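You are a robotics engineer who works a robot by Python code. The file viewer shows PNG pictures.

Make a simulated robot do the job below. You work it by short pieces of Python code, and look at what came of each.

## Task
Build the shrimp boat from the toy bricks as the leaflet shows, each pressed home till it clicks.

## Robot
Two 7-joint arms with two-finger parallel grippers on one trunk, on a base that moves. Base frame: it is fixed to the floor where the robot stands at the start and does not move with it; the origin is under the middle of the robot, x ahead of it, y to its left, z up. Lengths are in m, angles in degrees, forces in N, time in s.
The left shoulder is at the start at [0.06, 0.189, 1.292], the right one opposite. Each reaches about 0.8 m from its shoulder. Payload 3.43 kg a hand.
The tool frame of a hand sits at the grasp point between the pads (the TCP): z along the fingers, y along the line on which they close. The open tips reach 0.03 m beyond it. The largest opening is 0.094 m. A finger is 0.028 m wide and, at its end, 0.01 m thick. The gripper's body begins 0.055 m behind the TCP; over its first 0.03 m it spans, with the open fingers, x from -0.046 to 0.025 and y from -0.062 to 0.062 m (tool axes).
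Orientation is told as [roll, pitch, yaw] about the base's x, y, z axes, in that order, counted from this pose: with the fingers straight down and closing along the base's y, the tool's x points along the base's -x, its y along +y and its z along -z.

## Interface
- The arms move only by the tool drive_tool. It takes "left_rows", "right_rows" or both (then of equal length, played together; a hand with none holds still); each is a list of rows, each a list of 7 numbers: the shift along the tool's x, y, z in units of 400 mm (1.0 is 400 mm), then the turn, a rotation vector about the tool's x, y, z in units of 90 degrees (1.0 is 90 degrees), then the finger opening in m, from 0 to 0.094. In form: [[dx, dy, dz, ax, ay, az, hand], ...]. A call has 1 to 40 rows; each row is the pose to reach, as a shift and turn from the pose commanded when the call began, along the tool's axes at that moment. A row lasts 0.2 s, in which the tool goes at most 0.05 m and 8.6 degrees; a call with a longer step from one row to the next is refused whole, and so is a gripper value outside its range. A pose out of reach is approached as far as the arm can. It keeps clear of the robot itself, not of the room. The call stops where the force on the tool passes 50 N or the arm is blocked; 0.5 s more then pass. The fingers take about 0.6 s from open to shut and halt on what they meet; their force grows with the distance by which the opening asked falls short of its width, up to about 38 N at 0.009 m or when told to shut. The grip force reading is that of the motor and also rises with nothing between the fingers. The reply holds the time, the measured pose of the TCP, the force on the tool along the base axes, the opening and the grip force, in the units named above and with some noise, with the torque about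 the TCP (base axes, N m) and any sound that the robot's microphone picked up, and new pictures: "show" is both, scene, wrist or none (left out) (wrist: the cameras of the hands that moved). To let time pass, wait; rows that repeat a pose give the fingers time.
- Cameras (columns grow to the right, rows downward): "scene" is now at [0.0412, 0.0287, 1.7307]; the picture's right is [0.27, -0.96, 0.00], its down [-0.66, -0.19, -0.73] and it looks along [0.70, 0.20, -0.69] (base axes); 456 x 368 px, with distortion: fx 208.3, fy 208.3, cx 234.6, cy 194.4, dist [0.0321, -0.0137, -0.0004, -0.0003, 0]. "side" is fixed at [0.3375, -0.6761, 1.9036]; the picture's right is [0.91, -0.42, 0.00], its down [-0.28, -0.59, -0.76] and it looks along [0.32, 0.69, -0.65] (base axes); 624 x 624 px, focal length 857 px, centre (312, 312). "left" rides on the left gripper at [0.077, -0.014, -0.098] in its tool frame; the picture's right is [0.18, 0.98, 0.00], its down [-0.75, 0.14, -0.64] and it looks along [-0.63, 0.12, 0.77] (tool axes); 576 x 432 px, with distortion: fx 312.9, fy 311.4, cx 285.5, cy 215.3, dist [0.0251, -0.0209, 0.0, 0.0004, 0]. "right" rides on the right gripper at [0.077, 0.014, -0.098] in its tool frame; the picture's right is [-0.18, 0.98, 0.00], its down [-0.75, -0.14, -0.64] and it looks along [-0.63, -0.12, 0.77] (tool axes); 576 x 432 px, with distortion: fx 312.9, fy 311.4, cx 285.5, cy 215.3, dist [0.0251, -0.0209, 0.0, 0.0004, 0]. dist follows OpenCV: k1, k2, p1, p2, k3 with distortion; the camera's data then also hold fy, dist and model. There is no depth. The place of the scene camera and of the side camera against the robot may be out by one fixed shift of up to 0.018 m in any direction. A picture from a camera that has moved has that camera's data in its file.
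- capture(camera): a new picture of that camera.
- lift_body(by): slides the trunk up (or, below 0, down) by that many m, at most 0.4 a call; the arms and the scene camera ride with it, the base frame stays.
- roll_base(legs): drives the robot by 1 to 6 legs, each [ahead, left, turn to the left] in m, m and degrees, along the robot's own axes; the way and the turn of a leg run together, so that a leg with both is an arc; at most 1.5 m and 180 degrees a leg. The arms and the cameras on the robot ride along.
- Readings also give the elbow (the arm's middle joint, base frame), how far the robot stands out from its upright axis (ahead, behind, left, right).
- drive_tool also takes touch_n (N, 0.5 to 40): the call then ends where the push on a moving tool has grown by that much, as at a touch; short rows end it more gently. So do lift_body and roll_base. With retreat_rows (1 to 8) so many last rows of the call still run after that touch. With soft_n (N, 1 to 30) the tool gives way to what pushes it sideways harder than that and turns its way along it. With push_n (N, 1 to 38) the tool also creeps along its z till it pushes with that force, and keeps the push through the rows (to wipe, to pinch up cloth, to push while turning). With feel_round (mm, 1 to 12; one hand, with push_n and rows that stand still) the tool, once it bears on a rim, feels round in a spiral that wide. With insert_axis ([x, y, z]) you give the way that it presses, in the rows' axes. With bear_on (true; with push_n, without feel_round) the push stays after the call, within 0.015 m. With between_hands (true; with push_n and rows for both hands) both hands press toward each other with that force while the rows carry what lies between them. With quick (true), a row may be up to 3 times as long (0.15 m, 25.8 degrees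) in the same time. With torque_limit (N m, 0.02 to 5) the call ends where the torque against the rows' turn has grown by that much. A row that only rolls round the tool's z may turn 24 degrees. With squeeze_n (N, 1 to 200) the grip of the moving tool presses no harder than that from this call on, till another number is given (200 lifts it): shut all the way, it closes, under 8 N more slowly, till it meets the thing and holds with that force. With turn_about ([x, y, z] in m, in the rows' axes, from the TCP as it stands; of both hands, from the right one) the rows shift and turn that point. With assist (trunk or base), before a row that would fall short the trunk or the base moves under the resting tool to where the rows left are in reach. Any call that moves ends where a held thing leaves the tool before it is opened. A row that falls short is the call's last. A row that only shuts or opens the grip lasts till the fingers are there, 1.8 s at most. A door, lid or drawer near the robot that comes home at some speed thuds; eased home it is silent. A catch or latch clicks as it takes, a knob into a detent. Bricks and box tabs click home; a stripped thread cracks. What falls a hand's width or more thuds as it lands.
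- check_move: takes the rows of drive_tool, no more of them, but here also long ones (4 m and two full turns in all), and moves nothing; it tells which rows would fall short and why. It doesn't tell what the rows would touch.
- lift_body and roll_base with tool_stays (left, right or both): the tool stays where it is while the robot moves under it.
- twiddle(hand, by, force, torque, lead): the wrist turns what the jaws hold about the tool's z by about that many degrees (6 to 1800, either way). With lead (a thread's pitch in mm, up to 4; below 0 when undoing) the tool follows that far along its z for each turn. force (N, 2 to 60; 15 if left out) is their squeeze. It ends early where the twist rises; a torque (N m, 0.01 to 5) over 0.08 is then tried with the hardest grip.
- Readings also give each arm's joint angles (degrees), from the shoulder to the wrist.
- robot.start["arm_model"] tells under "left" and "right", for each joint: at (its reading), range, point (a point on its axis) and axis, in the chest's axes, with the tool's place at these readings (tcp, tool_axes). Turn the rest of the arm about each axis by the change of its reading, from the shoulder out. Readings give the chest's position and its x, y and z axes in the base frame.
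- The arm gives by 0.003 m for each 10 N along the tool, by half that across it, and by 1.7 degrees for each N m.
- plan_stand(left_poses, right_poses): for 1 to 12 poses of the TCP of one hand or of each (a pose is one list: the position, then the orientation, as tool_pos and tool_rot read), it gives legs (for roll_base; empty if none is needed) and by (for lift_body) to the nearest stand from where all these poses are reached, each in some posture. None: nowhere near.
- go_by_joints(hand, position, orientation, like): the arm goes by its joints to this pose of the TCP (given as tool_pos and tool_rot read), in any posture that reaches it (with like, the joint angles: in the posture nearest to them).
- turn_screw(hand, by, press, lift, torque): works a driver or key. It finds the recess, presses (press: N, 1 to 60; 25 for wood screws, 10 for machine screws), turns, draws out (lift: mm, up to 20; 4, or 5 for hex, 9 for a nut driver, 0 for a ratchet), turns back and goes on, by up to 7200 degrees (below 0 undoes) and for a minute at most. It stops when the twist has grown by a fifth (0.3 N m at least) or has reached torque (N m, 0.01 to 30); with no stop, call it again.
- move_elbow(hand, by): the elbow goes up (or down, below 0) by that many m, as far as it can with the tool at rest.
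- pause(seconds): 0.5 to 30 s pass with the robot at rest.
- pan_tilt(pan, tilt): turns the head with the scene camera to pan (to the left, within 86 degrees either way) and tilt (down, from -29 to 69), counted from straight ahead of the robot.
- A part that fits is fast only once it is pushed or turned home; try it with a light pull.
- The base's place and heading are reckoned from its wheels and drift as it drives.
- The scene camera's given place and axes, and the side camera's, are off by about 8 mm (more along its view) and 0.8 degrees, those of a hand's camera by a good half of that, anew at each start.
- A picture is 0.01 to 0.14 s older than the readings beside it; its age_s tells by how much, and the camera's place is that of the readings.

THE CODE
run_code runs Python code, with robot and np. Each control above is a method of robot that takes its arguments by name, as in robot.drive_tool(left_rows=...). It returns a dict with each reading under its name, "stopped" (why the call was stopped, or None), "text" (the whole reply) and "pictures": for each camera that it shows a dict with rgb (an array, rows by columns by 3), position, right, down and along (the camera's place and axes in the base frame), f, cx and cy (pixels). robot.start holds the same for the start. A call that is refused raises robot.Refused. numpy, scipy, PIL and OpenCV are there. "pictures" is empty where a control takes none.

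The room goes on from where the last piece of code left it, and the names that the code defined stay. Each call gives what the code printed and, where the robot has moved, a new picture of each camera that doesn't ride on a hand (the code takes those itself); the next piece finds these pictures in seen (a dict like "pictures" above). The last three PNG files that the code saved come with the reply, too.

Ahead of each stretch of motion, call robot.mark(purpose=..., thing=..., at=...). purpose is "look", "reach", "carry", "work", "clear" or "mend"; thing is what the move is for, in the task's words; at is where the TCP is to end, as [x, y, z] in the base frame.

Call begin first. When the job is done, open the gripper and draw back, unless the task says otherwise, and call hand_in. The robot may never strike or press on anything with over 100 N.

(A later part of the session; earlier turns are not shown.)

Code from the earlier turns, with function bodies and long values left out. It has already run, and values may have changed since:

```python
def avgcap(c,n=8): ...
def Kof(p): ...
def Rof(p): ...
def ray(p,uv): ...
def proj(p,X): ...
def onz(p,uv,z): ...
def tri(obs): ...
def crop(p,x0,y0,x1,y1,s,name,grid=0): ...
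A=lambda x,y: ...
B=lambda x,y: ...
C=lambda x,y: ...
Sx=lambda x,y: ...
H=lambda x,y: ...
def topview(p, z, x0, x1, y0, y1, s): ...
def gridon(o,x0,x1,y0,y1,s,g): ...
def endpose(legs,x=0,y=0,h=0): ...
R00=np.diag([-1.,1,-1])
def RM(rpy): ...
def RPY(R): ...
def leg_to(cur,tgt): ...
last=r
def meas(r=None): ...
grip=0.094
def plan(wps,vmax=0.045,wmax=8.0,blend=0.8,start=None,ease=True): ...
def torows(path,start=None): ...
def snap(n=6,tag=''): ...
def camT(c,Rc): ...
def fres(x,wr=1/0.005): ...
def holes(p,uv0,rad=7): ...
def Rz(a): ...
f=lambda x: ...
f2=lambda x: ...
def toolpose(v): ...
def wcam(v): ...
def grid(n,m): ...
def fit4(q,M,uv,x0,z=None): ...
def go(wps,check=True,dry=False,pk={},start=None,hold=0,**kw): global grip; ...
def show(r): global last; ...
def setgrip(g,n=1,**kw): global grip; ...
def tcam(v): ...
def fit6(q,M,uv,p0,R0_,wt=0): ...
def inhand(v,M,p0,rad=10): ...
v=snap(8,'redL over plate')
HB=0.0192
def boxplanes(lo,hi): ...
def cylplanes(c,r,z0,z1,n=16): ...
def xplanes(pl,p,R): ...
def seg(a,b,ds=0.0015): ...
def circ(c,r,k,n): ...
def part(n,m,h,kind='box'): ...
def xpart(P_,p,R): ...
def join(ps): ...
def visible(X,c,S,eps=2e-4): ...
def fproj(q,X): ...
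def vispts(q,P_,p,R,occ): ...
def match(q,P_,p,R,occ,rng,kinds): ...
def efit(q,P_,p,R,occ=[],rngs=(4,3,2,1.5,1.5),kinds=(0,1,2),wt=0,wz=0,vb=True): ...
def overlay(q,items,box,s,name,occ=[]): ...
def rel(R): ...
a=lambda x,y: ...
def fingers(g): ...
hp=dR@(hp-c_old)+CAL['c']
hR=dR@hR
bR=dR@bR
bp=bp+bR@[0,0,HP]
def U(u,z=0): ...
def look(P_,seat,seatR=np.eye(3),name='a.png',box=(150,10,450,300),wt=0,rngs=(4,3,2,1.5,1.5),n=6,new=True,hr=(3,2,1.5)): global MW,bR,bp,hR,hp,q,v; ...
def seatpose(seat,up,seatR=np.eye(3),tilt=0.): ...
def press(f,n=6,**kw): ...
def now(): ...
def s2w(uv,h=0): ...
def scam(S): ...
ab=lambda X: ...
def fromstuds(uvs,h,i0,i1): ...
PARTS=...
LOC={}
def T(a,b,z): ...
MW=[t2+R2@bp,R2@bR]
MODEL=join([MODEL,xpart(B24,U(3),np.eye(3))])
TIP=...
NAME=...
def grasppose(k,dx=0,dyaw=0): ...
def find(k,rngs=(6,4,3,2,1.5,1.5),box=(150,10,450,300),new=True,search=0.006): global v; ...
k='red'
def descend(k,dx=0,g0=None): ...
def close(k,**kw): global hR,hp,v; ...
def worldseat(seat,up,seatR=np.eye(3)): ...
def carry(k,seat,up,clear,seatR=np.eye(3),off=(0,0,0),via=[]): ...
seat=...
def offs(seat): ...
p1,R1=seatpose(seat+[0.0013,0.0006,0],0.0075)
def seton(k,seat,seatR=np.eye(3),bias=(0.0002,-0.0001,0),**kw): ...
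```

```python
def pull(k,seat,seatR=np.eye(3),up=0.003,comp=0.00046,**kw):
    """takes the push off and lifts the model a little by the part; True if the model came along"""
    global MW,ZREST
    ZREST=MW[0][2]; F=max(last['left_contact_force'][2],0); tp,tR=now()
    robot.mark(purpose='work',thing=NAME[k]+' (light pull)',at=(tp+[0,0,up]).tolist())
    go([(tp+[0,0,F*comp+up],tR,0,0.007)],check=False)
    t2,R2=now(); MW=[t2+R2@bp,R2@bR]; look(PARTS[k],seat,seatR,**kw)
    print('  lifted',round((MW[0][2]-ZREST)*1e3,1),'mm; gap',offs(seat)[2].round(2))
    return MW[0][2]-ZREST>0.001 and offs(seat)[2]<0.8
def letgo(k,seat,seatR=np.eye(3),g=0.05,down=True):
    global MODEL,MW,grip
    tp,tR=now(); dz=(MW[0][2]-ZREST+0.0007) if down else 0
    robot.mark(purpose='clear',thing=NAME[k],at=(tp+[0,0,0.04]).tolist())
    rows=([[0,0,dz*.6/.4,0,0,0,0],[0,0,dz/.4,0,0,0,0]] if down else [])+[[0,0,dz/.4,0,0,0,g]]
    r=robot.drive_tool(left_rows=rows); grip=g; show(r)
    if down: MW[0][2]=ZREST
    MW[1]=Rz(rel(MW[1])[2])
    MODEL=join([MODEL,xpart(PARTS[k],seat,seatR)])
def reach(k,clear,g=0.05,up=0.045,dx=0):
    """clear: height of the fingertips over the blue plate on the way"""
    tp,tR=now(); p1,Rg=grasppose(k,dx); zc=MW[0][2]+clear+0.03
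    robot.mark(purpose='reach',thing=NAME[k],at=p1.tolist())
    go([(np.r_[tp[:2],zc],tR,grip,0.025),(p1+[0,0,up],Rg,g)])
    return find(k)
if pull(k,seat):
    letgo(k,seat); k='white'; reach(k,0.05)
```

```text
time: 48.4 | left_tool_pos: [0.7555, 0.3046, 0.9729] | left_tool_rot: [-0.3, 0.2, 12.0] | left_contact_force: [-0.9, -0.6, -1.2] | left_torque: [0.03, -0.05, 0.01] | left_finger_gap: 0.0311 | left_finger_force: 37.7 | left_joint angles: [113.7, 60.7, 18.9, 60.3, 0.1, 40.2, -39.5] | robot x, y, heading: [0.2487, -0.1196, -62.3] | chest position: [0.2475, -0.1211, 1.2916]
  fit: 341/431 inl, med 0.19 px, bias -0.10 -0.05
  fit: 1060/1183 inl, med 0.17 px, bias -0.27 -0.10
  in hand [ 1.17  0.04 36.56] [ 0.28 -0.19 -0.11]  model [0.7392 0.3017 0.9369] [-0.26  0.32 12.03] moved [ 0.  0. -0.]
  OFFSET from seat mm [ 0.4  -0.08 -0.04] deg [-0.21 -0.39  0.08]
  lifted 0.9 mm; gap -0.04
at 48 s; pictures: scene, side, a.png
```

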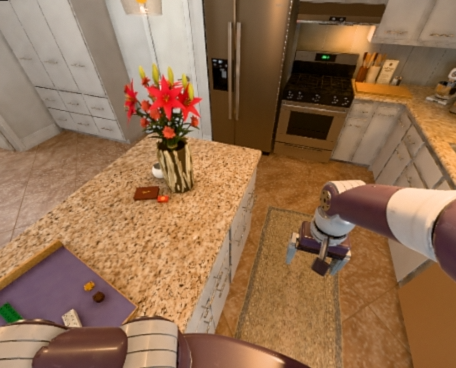

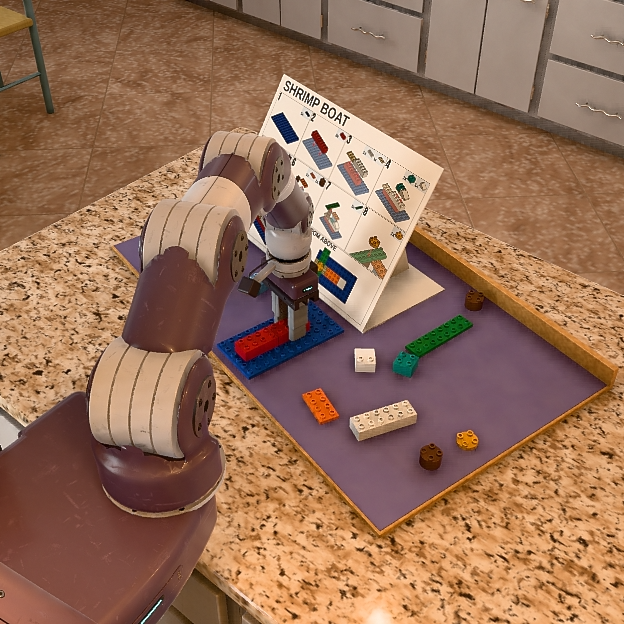

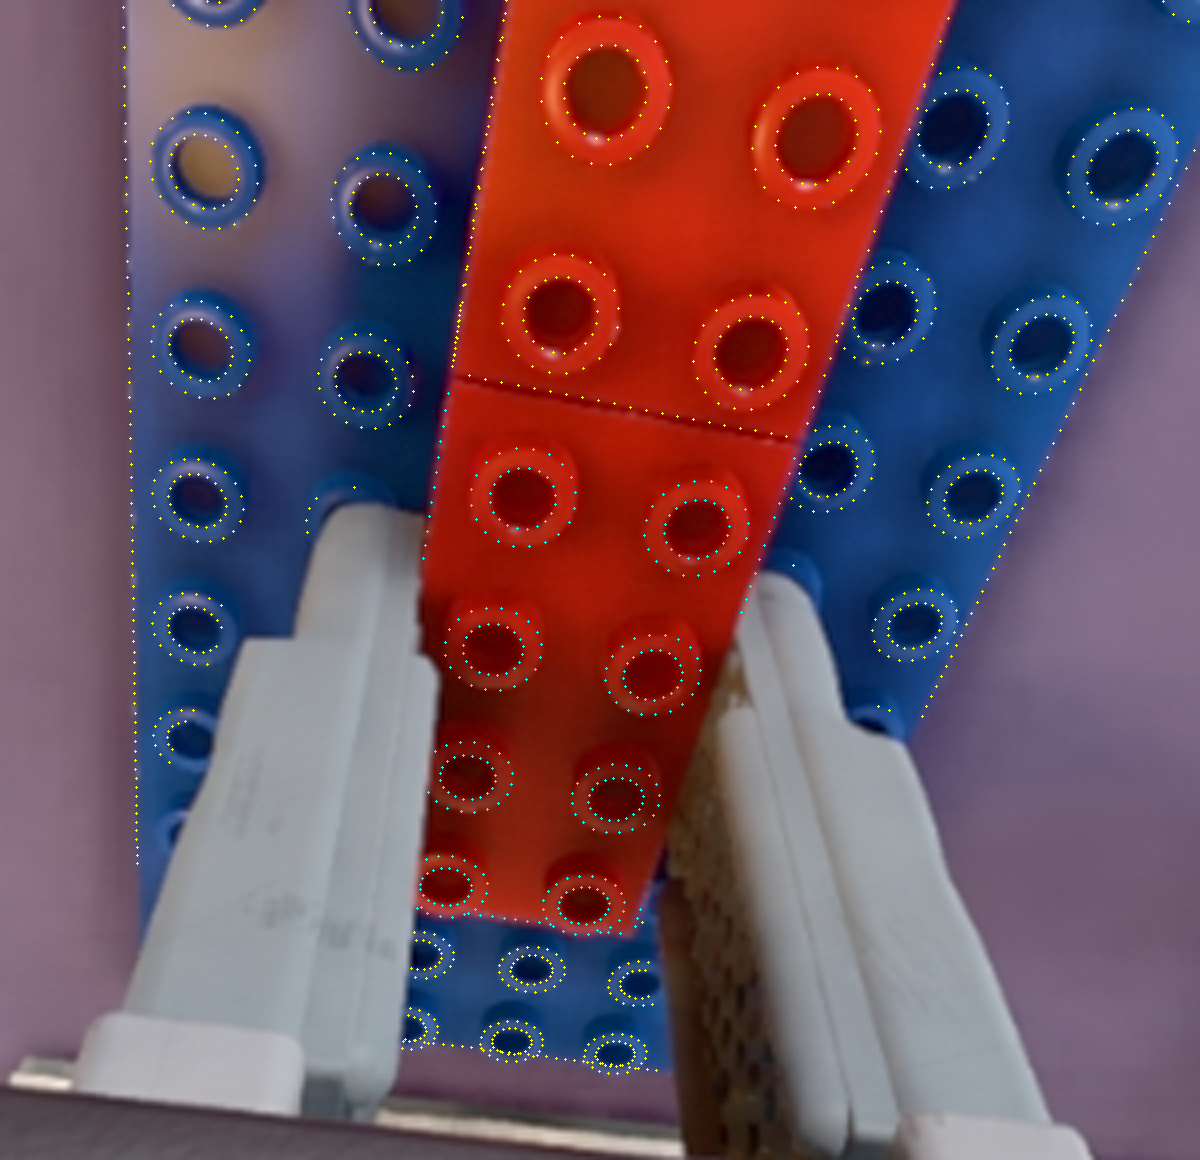

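```python
pull.__defaults__=(np.eye(3),0.003,0.00052)
letgo(k,seat); k='white'; reach(k,0.05)
```

```text
time: 49.3 | left_tool_pos: [0.7566, 0.3052, 0.9721] | left_tool_rot: [-0.3, 0.3, 12.0] | left_contact_force: [-0.5, 0.3, 0.0] | left_torque: [0.0, 0.01, 0.01] | left_finger_gap: 0.0495 | left_finger_force: 0.1 | left_joint angles: [113.7, 61.1, 18.7, 60.0, 0.1, 40.4, -39.5] | robot x, y, heading: [0.2487, -0.1196, -62.3] | chest position: [0.2475, -0.1213, 1.2917]
check 9 every row is in reach
time: 51.7 | left_tool_pos: [0.8023, 0.0656, 1.0095] | left_tool_rot: [0.3, -0.3, -2.1] | left_contact_force: [-0.2, 0.7, -0.2] | left_torque: [-0.03, 0.01, -0.04] | left_finger_gap: 0.0495 | left_finger_force: 0.0 | left_joint angles: [85.4, 35.1, 32.7, 89.0, -0.2, 22.9, -24.9] | robot x, y, heading: [0.2487, -0.1196, -62.3] | chest position: [0.2488, -0.1228, 1.2929]
  found white q 0.95 [0.8034 0.066  0.9294] -2.1 shift [ 0.2 -0.1 -1.6] 0.15 in tool [-0.38 -0.54 79.65] [ 0.25  0.27 -0.1 ]
at 52 s; pictures: scene, side, a.png
```

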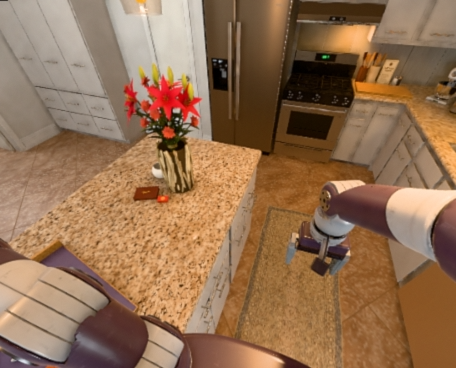

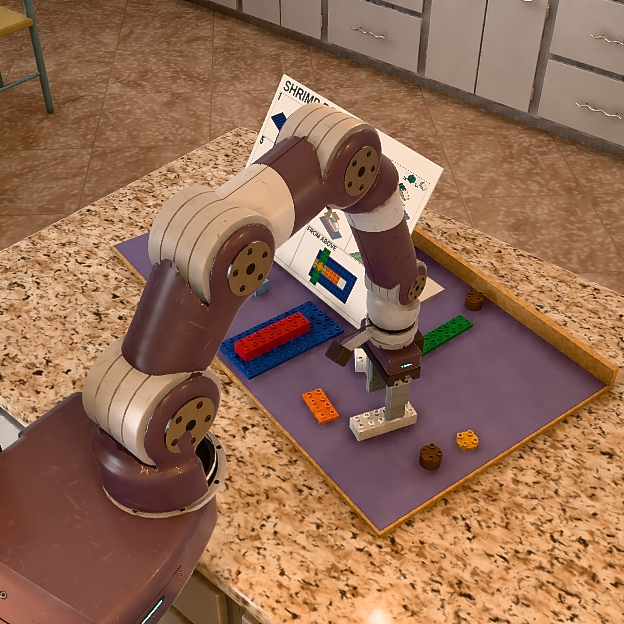

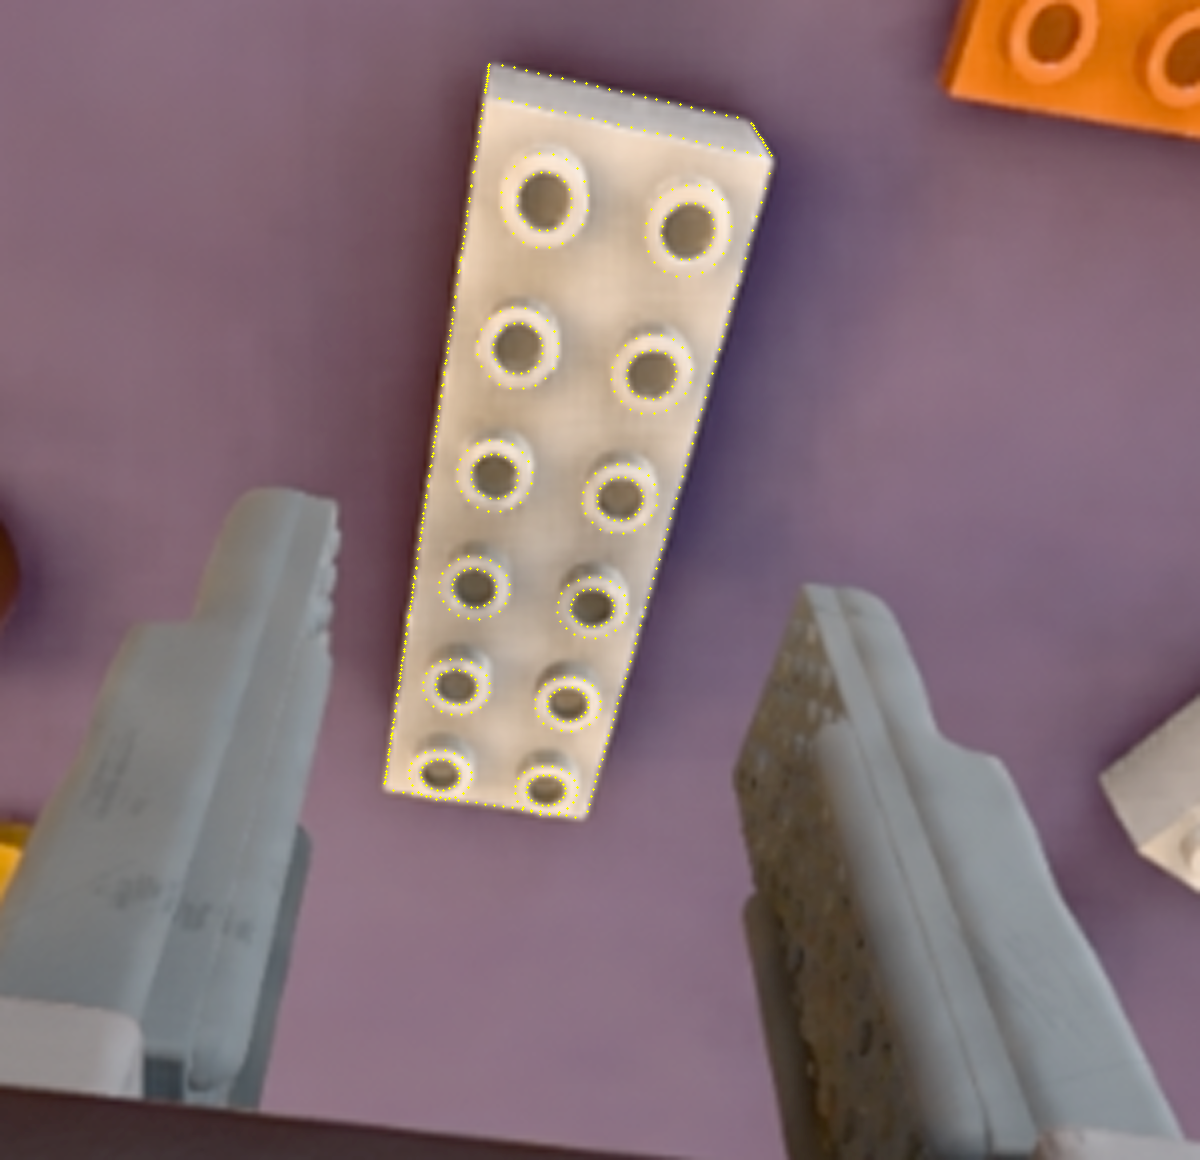

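```python
TIP['white']=0.006
if descend(k,dx=-0.007) and close(k):
    seat=U(7,HB)
    carry(k,seat,0.011,0.045)
    look(PARTS[k],seat,rngs=(6,4,3,2,1.5,1.5))
```

```text
check 4 every row is in reach
time: 53.0 | left_tool_pos: [0.7957, 0.066, 0.9661] | left_tool_rot: [-0.3, 0.3, -2.1] | left_contact_force: [1.2, 0.2, -0.7] | left_torque: [-0.01, -0.01, 0.02] | left_finger_gap: 0.0495 | left_finger_force: 0.0 | left_joint angles: [85.9, 41.1, 34.5, 85.9, 0.4, 18.8, -26.1] | robot x, y, heading: [0.2487, -0.1196, -62.3] | chest position: [0.2487, -0.123, 1.2929]
  found white q 0.91 [0.8041 0.065  0.9294] -2.11 shift [ 0.7 -1.   0.1] -0.01 in tool [-8.12  0.51 36.76] [-0.19 -0.18 -0.11]
time: 53.5 | left_tool_pos: [0.7973, 0.0655, 0.9661] | left_tool_rot: [-0.3, 0.5, -2.3] | left_contact_force: [0.4, 0.1, 0.9] | left_mean force: [-0.35, -0.46, 0.18] | left_torque: [0.03, -0.02, 0.02] | left_finger_gap: 0.0307 | left_finger_force: 37.9 | left_joint angles: [85.9, 41.2, 34.4, 85.7, 0.3, 19.0, -26.0] | robot x, y, heading: [0.2487, -0.1196, -62.3] | chest position: [0.2488, -0.123, 1.2929]
  fit: 535/590 inl, med 0.18 px, bias -0.14 -0.03
  in hand [-8.24  0.19 36.64] [-0.12 -0.41  0.08]
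check 10 every row is in reach
time: 56.0 | left_tool_pos: [0.7457, 0.3023, 1.0034] | left_tool_rot: [0.1, 0.1, 12.0] | left_contact_force: [1.0, -0.8, -0.9] | left_torque: [0.01, -0.05, -0.02] | left_finger_gap: 0.0307 | left_finger_force: 37.4 | left_joint angles: [114.4, 54.2, 20.7, 64.7, -0.1, 40.3, -40.0] | robot x, y, heading: [0.2487, -0.1196, -62.3] | chest position: [0.2486, -0.1223, 1.2929]
  fit: 507/590 inl, med 0.16 px, bias -0.18 -0.06
  fit: 804/921 inl, med 0.19 px, bias -0.24 -0.12
  in hand [-8.16  0.16 36.59] [-0.03 -0.37  0.08]  model [0.7389 0.3016 0.9361] [-0.04  0.18 11.92] moved [-0.4 -0.1  0.1]
  OFFSET from seat mm [-0.77 -0.77 11.49] deg [ 0.17 -0.51 -0.02]
at 56 s; pictures: scene, side, a.png
```

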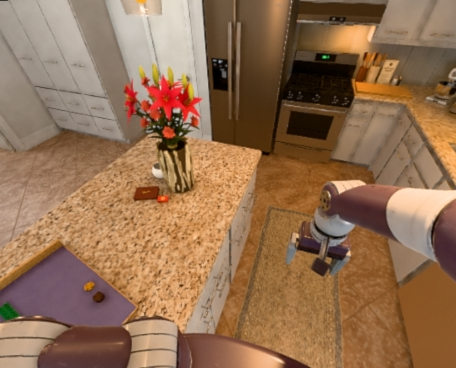

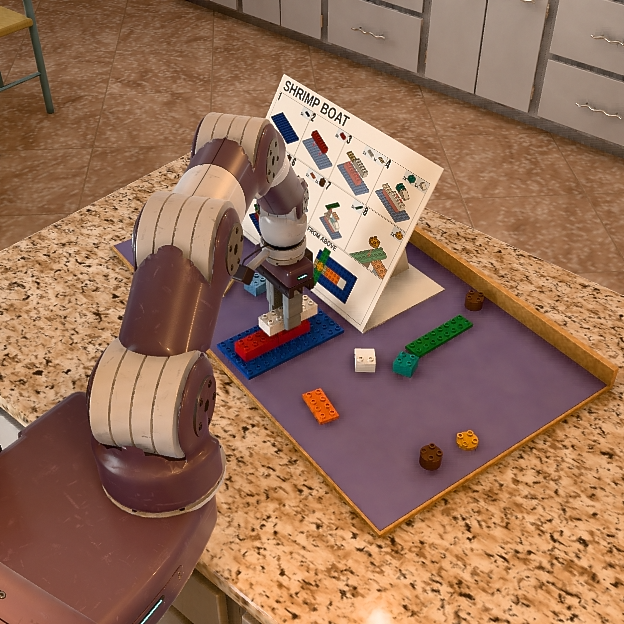

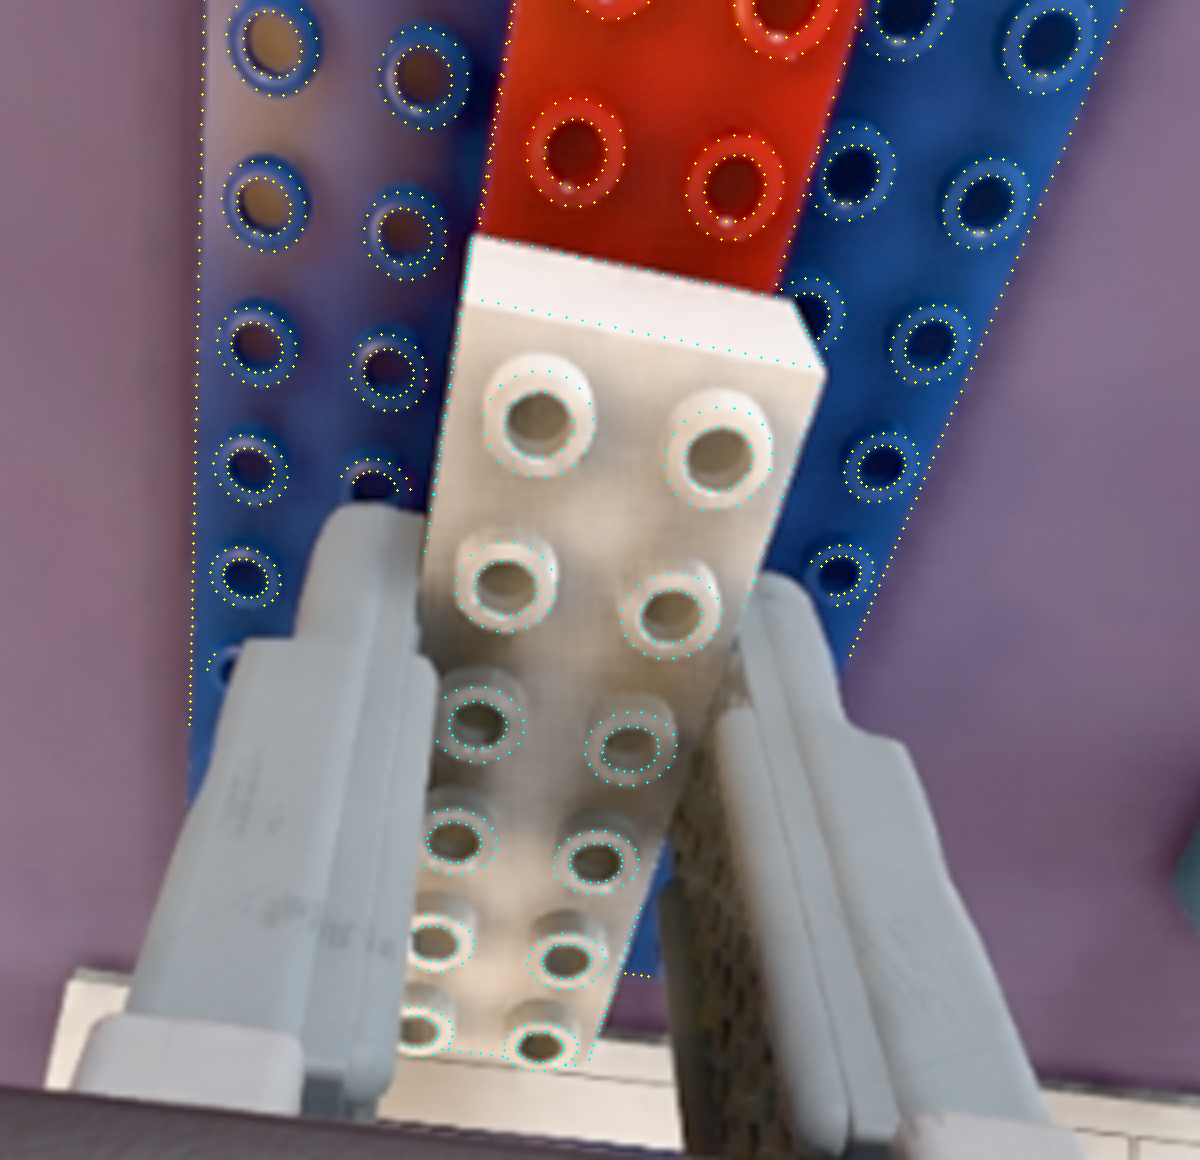

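```python
if seton(k,seat):
    r=press(32,6); look(PARTS[k],seat)
```

```text
check 7 every row is in reach
time: 57.9 | left_tool_pos: [0.7477, 0.3036, 0.9953] | left_tool_rot: [0.0, 0.2, 12.0] | left_contact_force: [-0.8, -0.6, 0.6] | left_torque: [-0.06, 0.05, 0.02] | left_finger_gap: 0.0307 | left_finger_force: 38.5 | left_joint angles: [114.4, 55.8, 20.4, 63.4, -0.1, 40.3, -40.0] | robot x, y, heading: [0.2487, -0.1196, -62.3] | chest position: [0.2485, -0.1223, 1.2929] | stopped in row 7 (left hand): the force on the tool changed by as much as was asked; the commanded pose now lies on the row's line, as far along as the tool got
  fit: 515/590 inl, med 0.16 px, bias -0.19 -0.06
  fit: 771/908 inl, med 0.20 px, bias -0.23 -0.14
  in hand [-8.15  0.14 36.59] [-0.01 -0.37  0.05]  model [0.7397 0.302  0.9358] [ 0.1   0.17 11.92] moved [ 0.9  0.3 -0.4]
  OFFSET from seat mm [ 0.35 -0.03  3.31] deg [ 0.09 -0.5   0.02]
time: 59.2 | left_tool_pos: [0.7467, 0.3036, 0.9918] | left_tool_rot: [0.1, 0.1, 12.1] | left_contact_force: [-1.3, -3.8, 31.0] | left_mean force: [-1.75, -3.74, 21.36] | left_torque: [-0.34, 0.25, 0.01] | left_finger_gap: 0.0307 | left_finger_force: 37.9 | left_joint angles: [114.3, 57.8, 19.8, 61.6, -0.1, 40.9, -39.8] | robot x, y, heading: [0.2487, -0.1196, -62.3] | chest position: [0.2442, -0.1258, 1.2919]
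  fit: 517/590 inl, med 0.16 px, bias -0.18 -0.05
  fit: 784/912 inl, med 0.19 px, bias -0.23 -0.14
  in hand [-8.16  0.14 36.58] [ 0.   -0.37  0.03]  model [0.7392 0.301  0.9352] [ 0.01  0.28 11.93] moved [-0.5 -1.  -0.6]
  OFFSET from seat mm [ 0.34  0.08 -0.07] deg [ 0.14 -0.61  0.07]
at 59 s; pictures: scene, side, a.png
```

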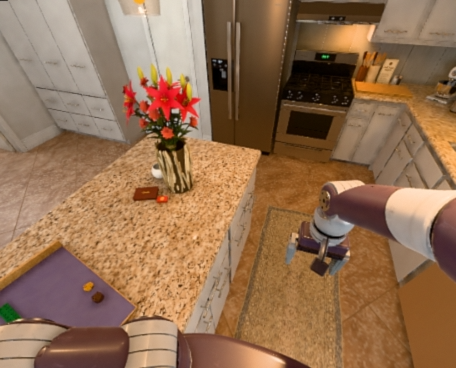

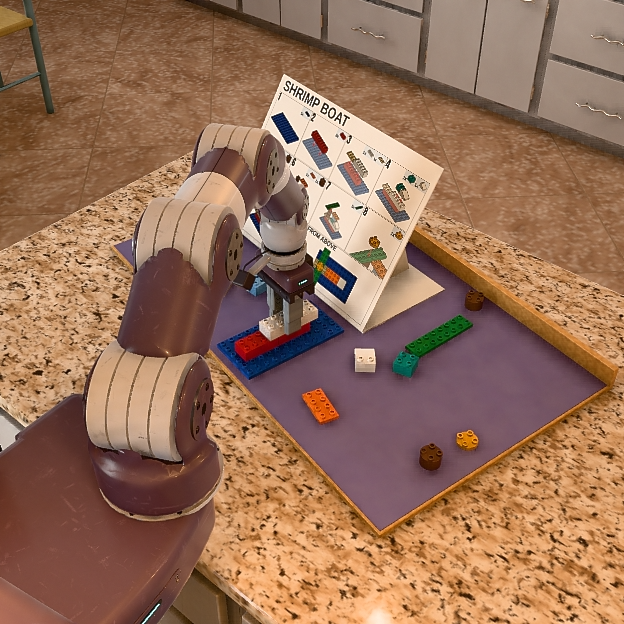

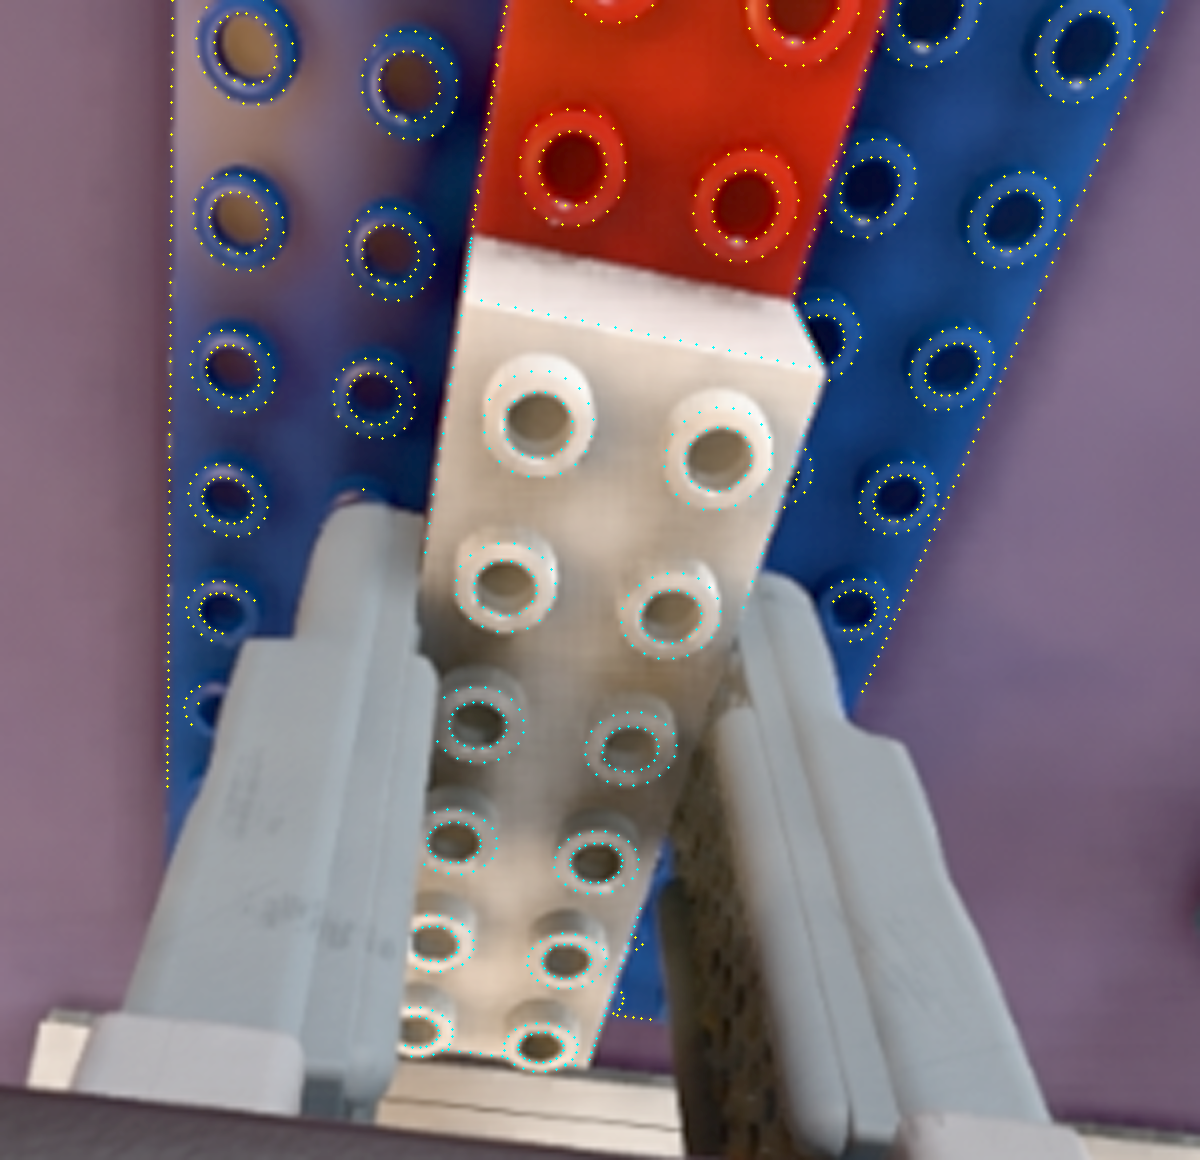

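```python
r=press(38,3); look(PARTS[k],seat,name=None)
ok=pull(k,seat,up=0.004); print(ok)
```

```text
time: 60.0 | left_tool_pos: [0.7467, 0.3037, 0.9914] | left_tool_rot: [0.0, -0.2, 12.0] | left_contact_force: [-1.6, -5.3, 36.1] | left_mean force: [-2.01, -5.13, 34.64] | left_torque: [-0.29, 0.24, 0.05] | left_finger_gap: 0.0307 | left_finger_force: 37.5 | left_joint angles: [114.3, 57.9, 19.8, 61.5, 0.0, 40.8, -40.0] | robot x, y, heading: [0.2487, -0.1196, -62.3] | chest position: [0.243, -0.1255, 1.292] | heard: click
  fit: 506/590 inl, med 0.17 px, bias -0.20 -0.03
  fit: 795/911 inl, med 0.19 px, bias -0.25 -0.14
  in hand [-8.08  0.11 36.47] [ 0.28  0.01 -0.04]  model [0.7398 0.3012 0.9374] [ 0.    0.24 11.9 ] moved [0.6 0.2 2.2]
  OFFSET from seat mm [ 0.31  0.08 -0.21] deg [-0.09 -0.43  0.08]
time: 61.5 | left_tool_pos: [0.7489, 0.3037, 0.9949] | left_tool_rot: [0.1, 0.0, 12.1] | left_contact_force: [0.2, -0.4, -1.0] | left_torque: [0.01, -0.01, 0.02] | left_finger_gap: 0.0307 | left_finger_force: 37.9 | left_joint angles: [114.4, 55.8, 20.5, 63.4, 0.0, 40.3, -40.0] | robot x, y, heading: [0.2487, -0.1196, -62.3] | chest position: [0.2489, -0.1218, 1.2932]
  fit: 509/590 inl, med 0.16 px, bias -0.19 -0.05
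  fit: 791/912 inl, med 0.18 px, bias -0.25 -0.13
  in hand [-8.08  0.14 36.46] [ 0.24  0.04 -0.05]  model [0.7395 0.3019 0.941 ] [-0.01  0.36 11.89] moved [-0.  0.  0.]
  OFFSET from seat mm [ 0.31  0.09 -0.24] deg [-0.1  -0.37  0.08]
  lifted 3.6 mm; gap -0.24
True
at 61 s; pictures: scene, side, a.png
```

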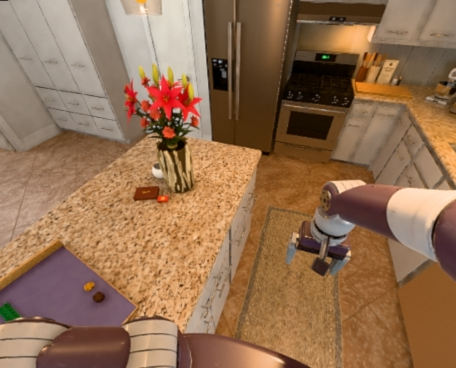

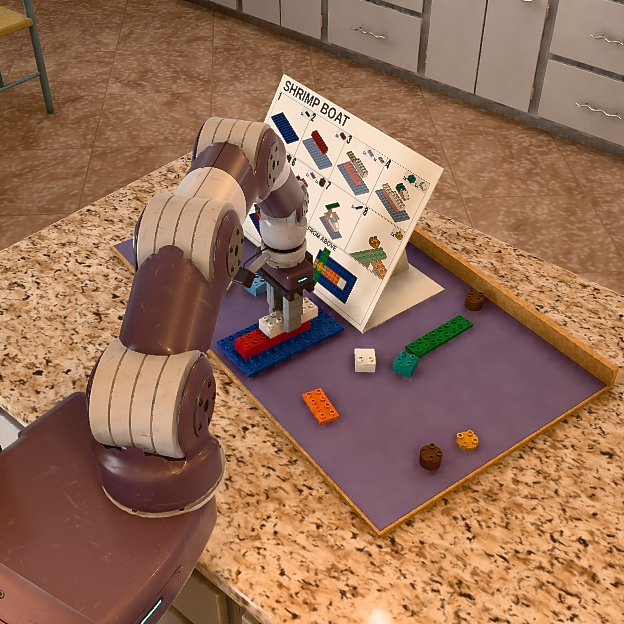

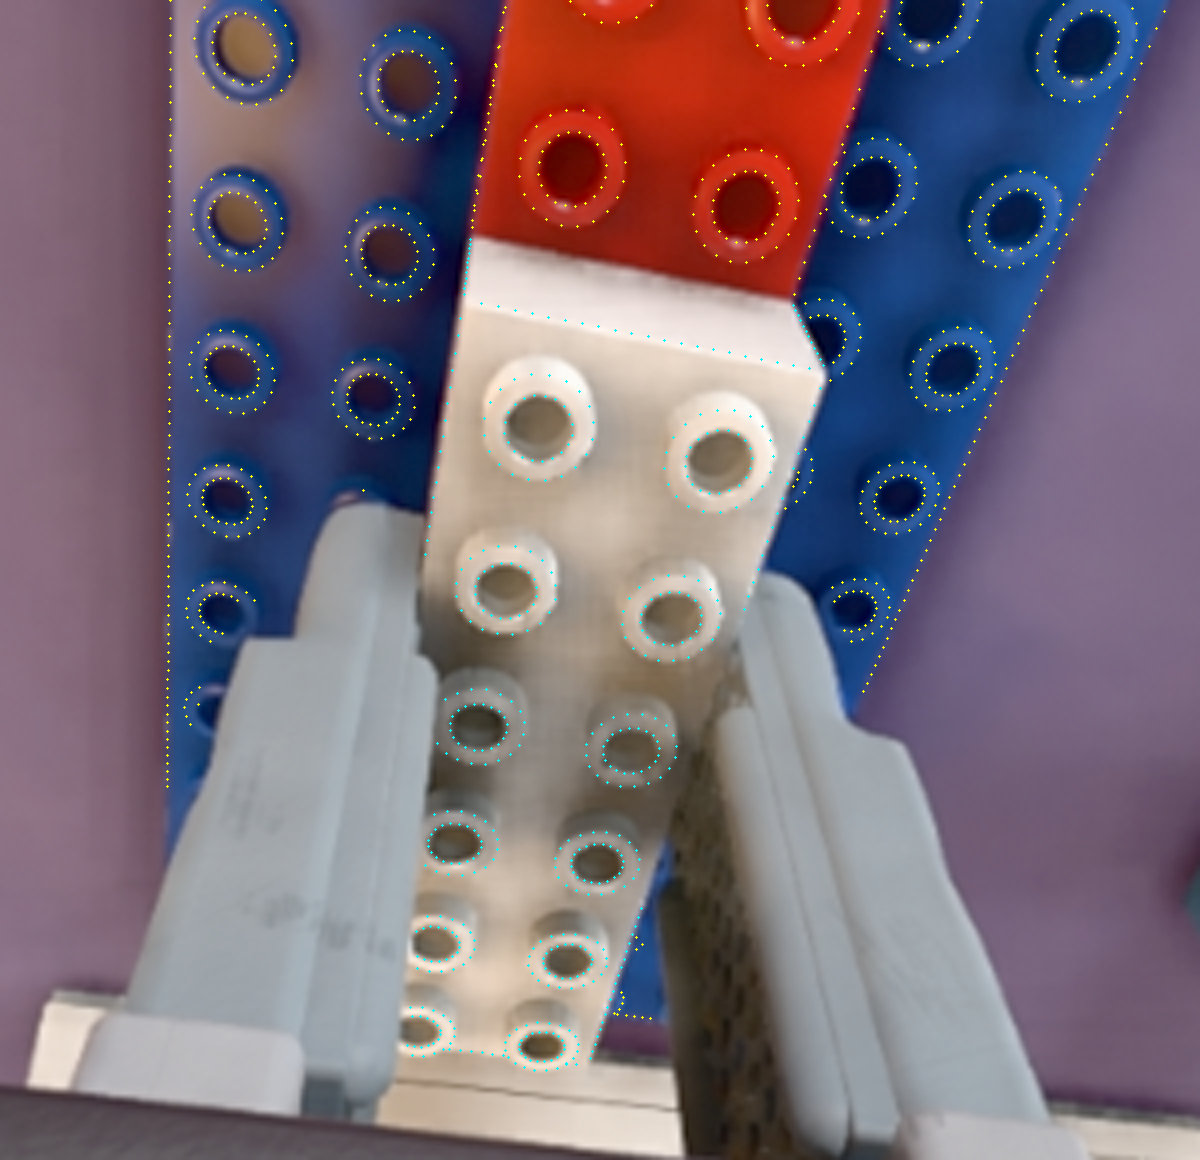

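```python
ZREST=0.937; letgo(k,seat); ZP=0.9357; MW[0][2]=ZP
for kk in LOC: LOC[kk][0][2]=0.9296
tp,tR=now()
go([(np.r_[tp[:2],ZP+0.06+0.03],tR,grip,0.025)],check=False)
k='tan'; g,Rg=grasppose(k,0.007)
robot.mark(purpose='reach',thing=NAME[k],at=g.tolist())
r=robot.roll_base(legs=[[-0.175,0.011,0]]); show(r)
v=snap(6,'after roll'); q=tcam(v); tp,tR=toolpose(v); fo=fingers(v['gap'])
def shoulder():
    b=last['robot x, y, heading']; return np.r_[b[:2],0]+Rz(b[2])@[0.06,0.189,1.292]
for kk in LOC: print(kk,np.linalg.norm((LOC[kk][0]-shoulder())[:2]).round(3))
overlay(wcam(v),[(MODEL,*MW)]+[(PARTS[kk],LOC[kk][0],Rz(LOC[kk][1])) for kk in ['tan','lblue']],(0,0,576,330),2.5,'a.png')
```

```text
time: 62.3 | left_tool_pos: [0.7476, 0.3031, 0.9902] | left_tool_rot: [0.0, 0.1, 12.1] | left_contact_force: [0.1, 0.1, 0.0] | left_torque: [0.01, -0.02, 0.0] | left_finger_gap: 0.0498 | left_finger_force: 0.1 | left_joint angles: [114.4, 56.4, 20.5, 63.0, 0.0, 40.0, -40.0] | robot x, y, heading: [0.2487, -0.1196, -62.3] | chest position: [0.249, -0.1217, 1.2933]
time: 63.4 | left_tool_pos: [0.7465, 0.3049, 1.0259] | left_tool_rot: [0.0, 0.1, 12.1] | left_contact_force: [0.0, 0.4, -0.4] | left_torque: [-0.03, 0.01, -0.01] | left_finger_gap: 0.0498 | left_finger_force: 0.0 | left_joint angles: [114.4, 51.7, 20.1, 65.6, 0.0, 42.5, -40.0] | robot x, y, heading: [0.2487, -0.1196, -62.3] | chest position: [0.249, -0.1217, 1.2932]
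time: 65.4 | left_tool_pos: [0.6752, 0.4647, 1.0249] | left_tool_rot: [-0.2, 0.1, 12.1] | left_contact_force: [0.6, -0.6, 0.0] | left_torque: [0.01, -0.01, 0.0] | left_finger_gap: 0.0498 | left_finger_force: 0.2 | left_joint angles: [114.3, 51.7, 20.1, 65.6, 0.0, 42.6, -40.0] | robot x, y, heading: [0.1739, 0.0374, -62.2] | chest position: [0.1758, 0.0413, 1.2922]
red 0.406
white 0.435
tan 0.526
teal 0.53
lblue 0.533
brown1 0.472
orange 0.369
brown2 0.729
green 0.625
yellow 0.537
slope 0.488
at 65 s; pictures: scene, side, a.png
```

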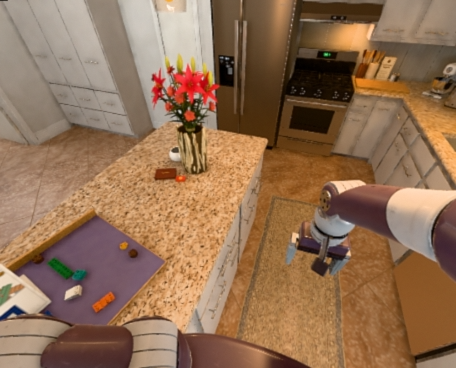

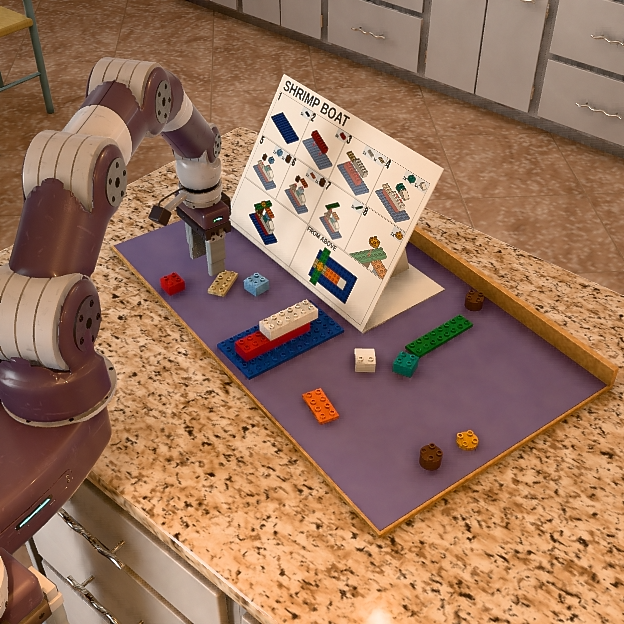

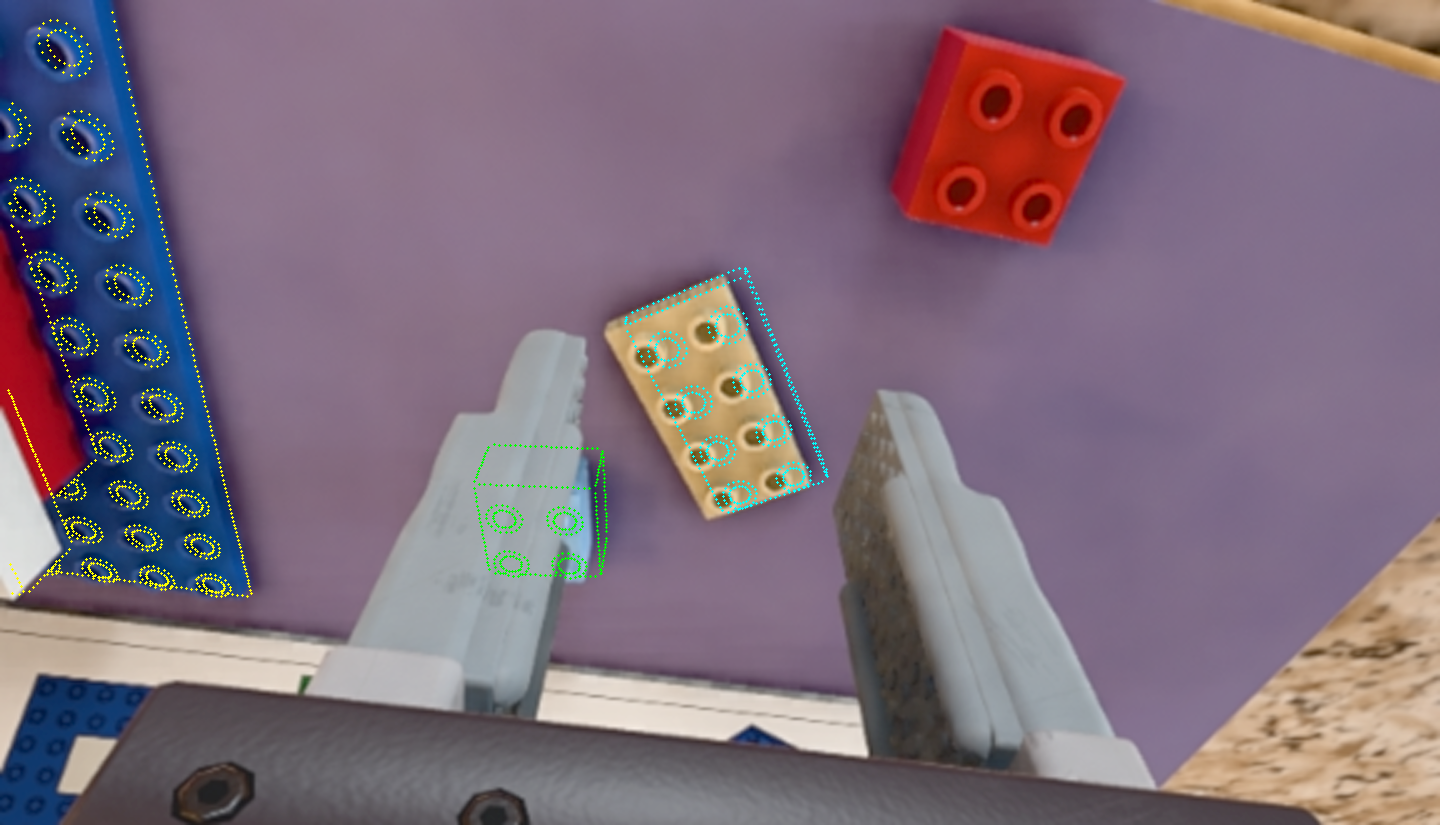

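```python
qw=wcam(v); fow=[xplanes(s,tp,tR) for s in fo]
p_,R_=efit(qw,MODEL,*MW,fow,wt=1e4); print(p_-MW[0],rel(R_)); dM=p_-MW[0]; dM[2]=0
MW=[np.r_[p_[:2],ZP],Rz(rel(R_)[2])]
old=LOC[k][0].copy(); find(k,new=False); d=LOC[k][0]-old
LOC['lblue']=(LOC['lblue'][0]+[d[0]*.9,d[1]*.9,0],LOC['lblue'][1])
TIP[k]=0.004
g,Rg=grasppose(k,0.007)
go([(g+[0,0,0.028],Rg,0.044,0.03),(g,Rg,0.044,0.012)])
find(k,rngs=(4,3,2,2,1.5,1.5))
```

```text
fit: 888/1081 inl, med 0.17 px, bias -0.31 0.01
[ 0.0023 -0.0027 -0.0001] [ 0.   0.  11.9]
  found tan q 0.89 [0.7044 0.4772 0.9295] 46.25 shift [ 3.8 -3.8 -0.1] 0.19 in tool [-31.6    5.71  95.94] [  0.03  -0.13 -34.21]
check 8 every row is in reach
time: 67.5 | left_tool_pos: [0.709, 0.48, 0.9629] | left_tool_rot: [0.0, 0.1, 46.5] | left_contact_force: [0.6, -0.5, 0.4] | left_torque: [0.0, 0.02, 0.03] | left_finger_gap: 0.0436 | left_finger_force: 0.1 | left_joint angles: [112.6, 68.9, 14.7, 50.3, 0.1, 46.0, -3.9] | robot x, y, heading: [0.174, 0.0372, -62.2] | chest position: [0.1754, 0.0397, 1.2923]
  found tan q 0.93 [0.7039 0.4775 0.9287] 46.17 shift [-0.5  0.3 -0.8] -0.07 in tool [ 5.29  1.98 33.72] [ 0.02 -0.08  0.19]
at 67 s; pictures: scene, side, a.png
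```

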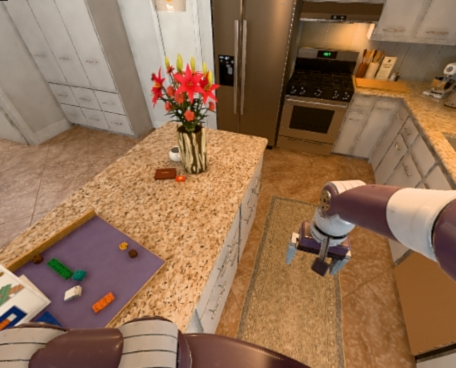

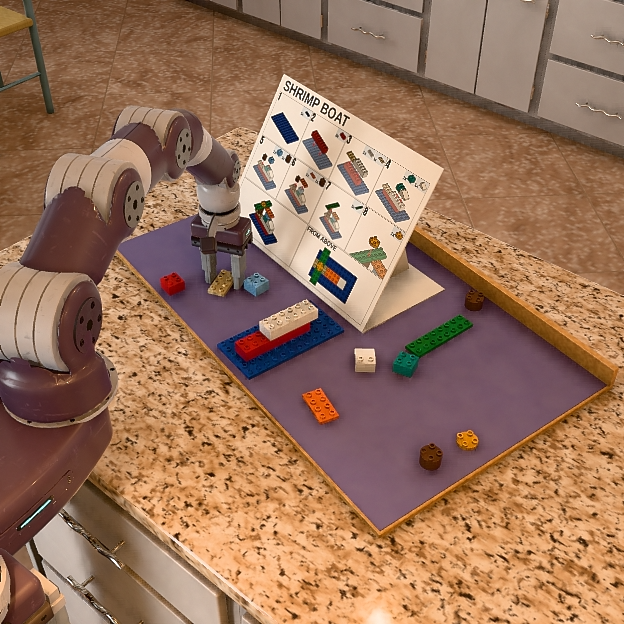

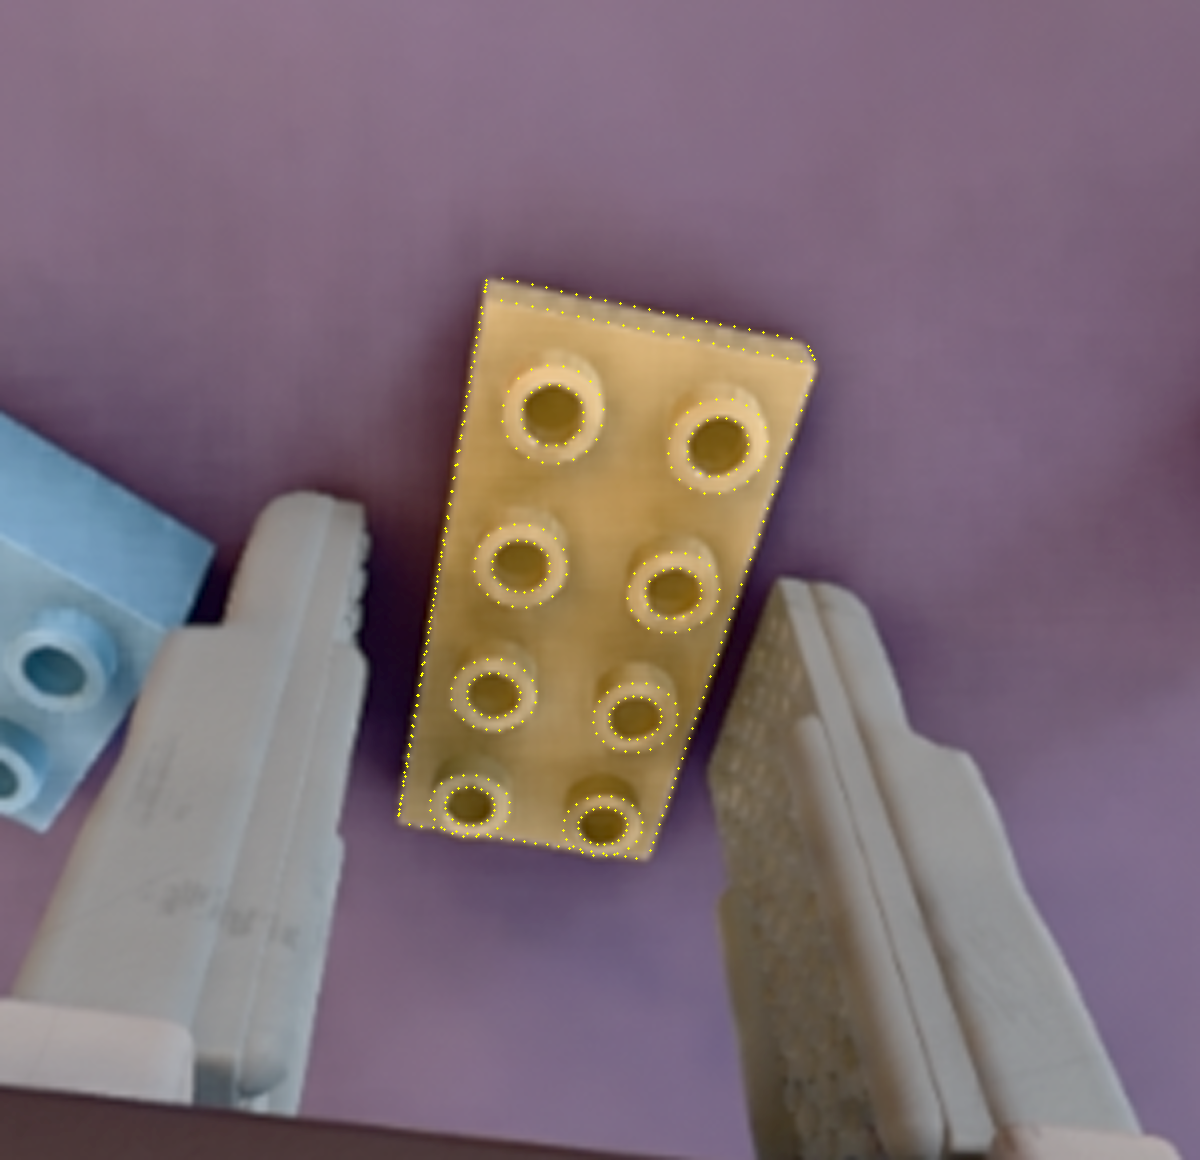

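```python
TIP[k]=0.001
g,Rg=grasppose(k,0.007)
r=go([(g,Rg,0.044,0.002)],touch_n=2.5,pk=dict(ease=False),check=False)
find(k,rngs=(4,3,2,2,1.5,1.5))
if not r['stopped'] and close(k) and hp[2]<0.0325:
    seat=U(2,HB)
    carry(k,seat,0.028,0.05,off=(-0.003,0,0))
    look(PARTS[k],seat,rngs=(6,4,3,2,1.5,1.5))
```

```text
time: 68.5 | left_tool_pos: [0.7084, 0.4825, 0.9618] | left_tool_rot: [0.1, -0.1, 46.5] | left_contact_force: [0.0, -0.5, -0.1] | left_torque: [0.02, 0.01, 0.01] | left_finger_gap: 0.0436 | left_finger_force: 0.5 | left_joint angles: [112.7, 69.6, 14.4, 49.6, 0.0, 46.4, -4.0] | robot x, y, heading: [0.174, 0.0372, -62.2] | chest position: [0.1754, 0.0397, 1.2923] | stopped in row 2 (left hand): the force on the tool changed by as much as was asked; the commanded pose now lies on the row's line, as far along as the tool got
  found tan q 0.93 [0.7035 0.4773 0.93  ] 46.2 shift [-0.5 -0.2  1.3] 0.02 in tool [ 7.11  0.52 32.45] [-0.05  0.04  0.26]
at 69 s; pictures: scene, side, a.png
```

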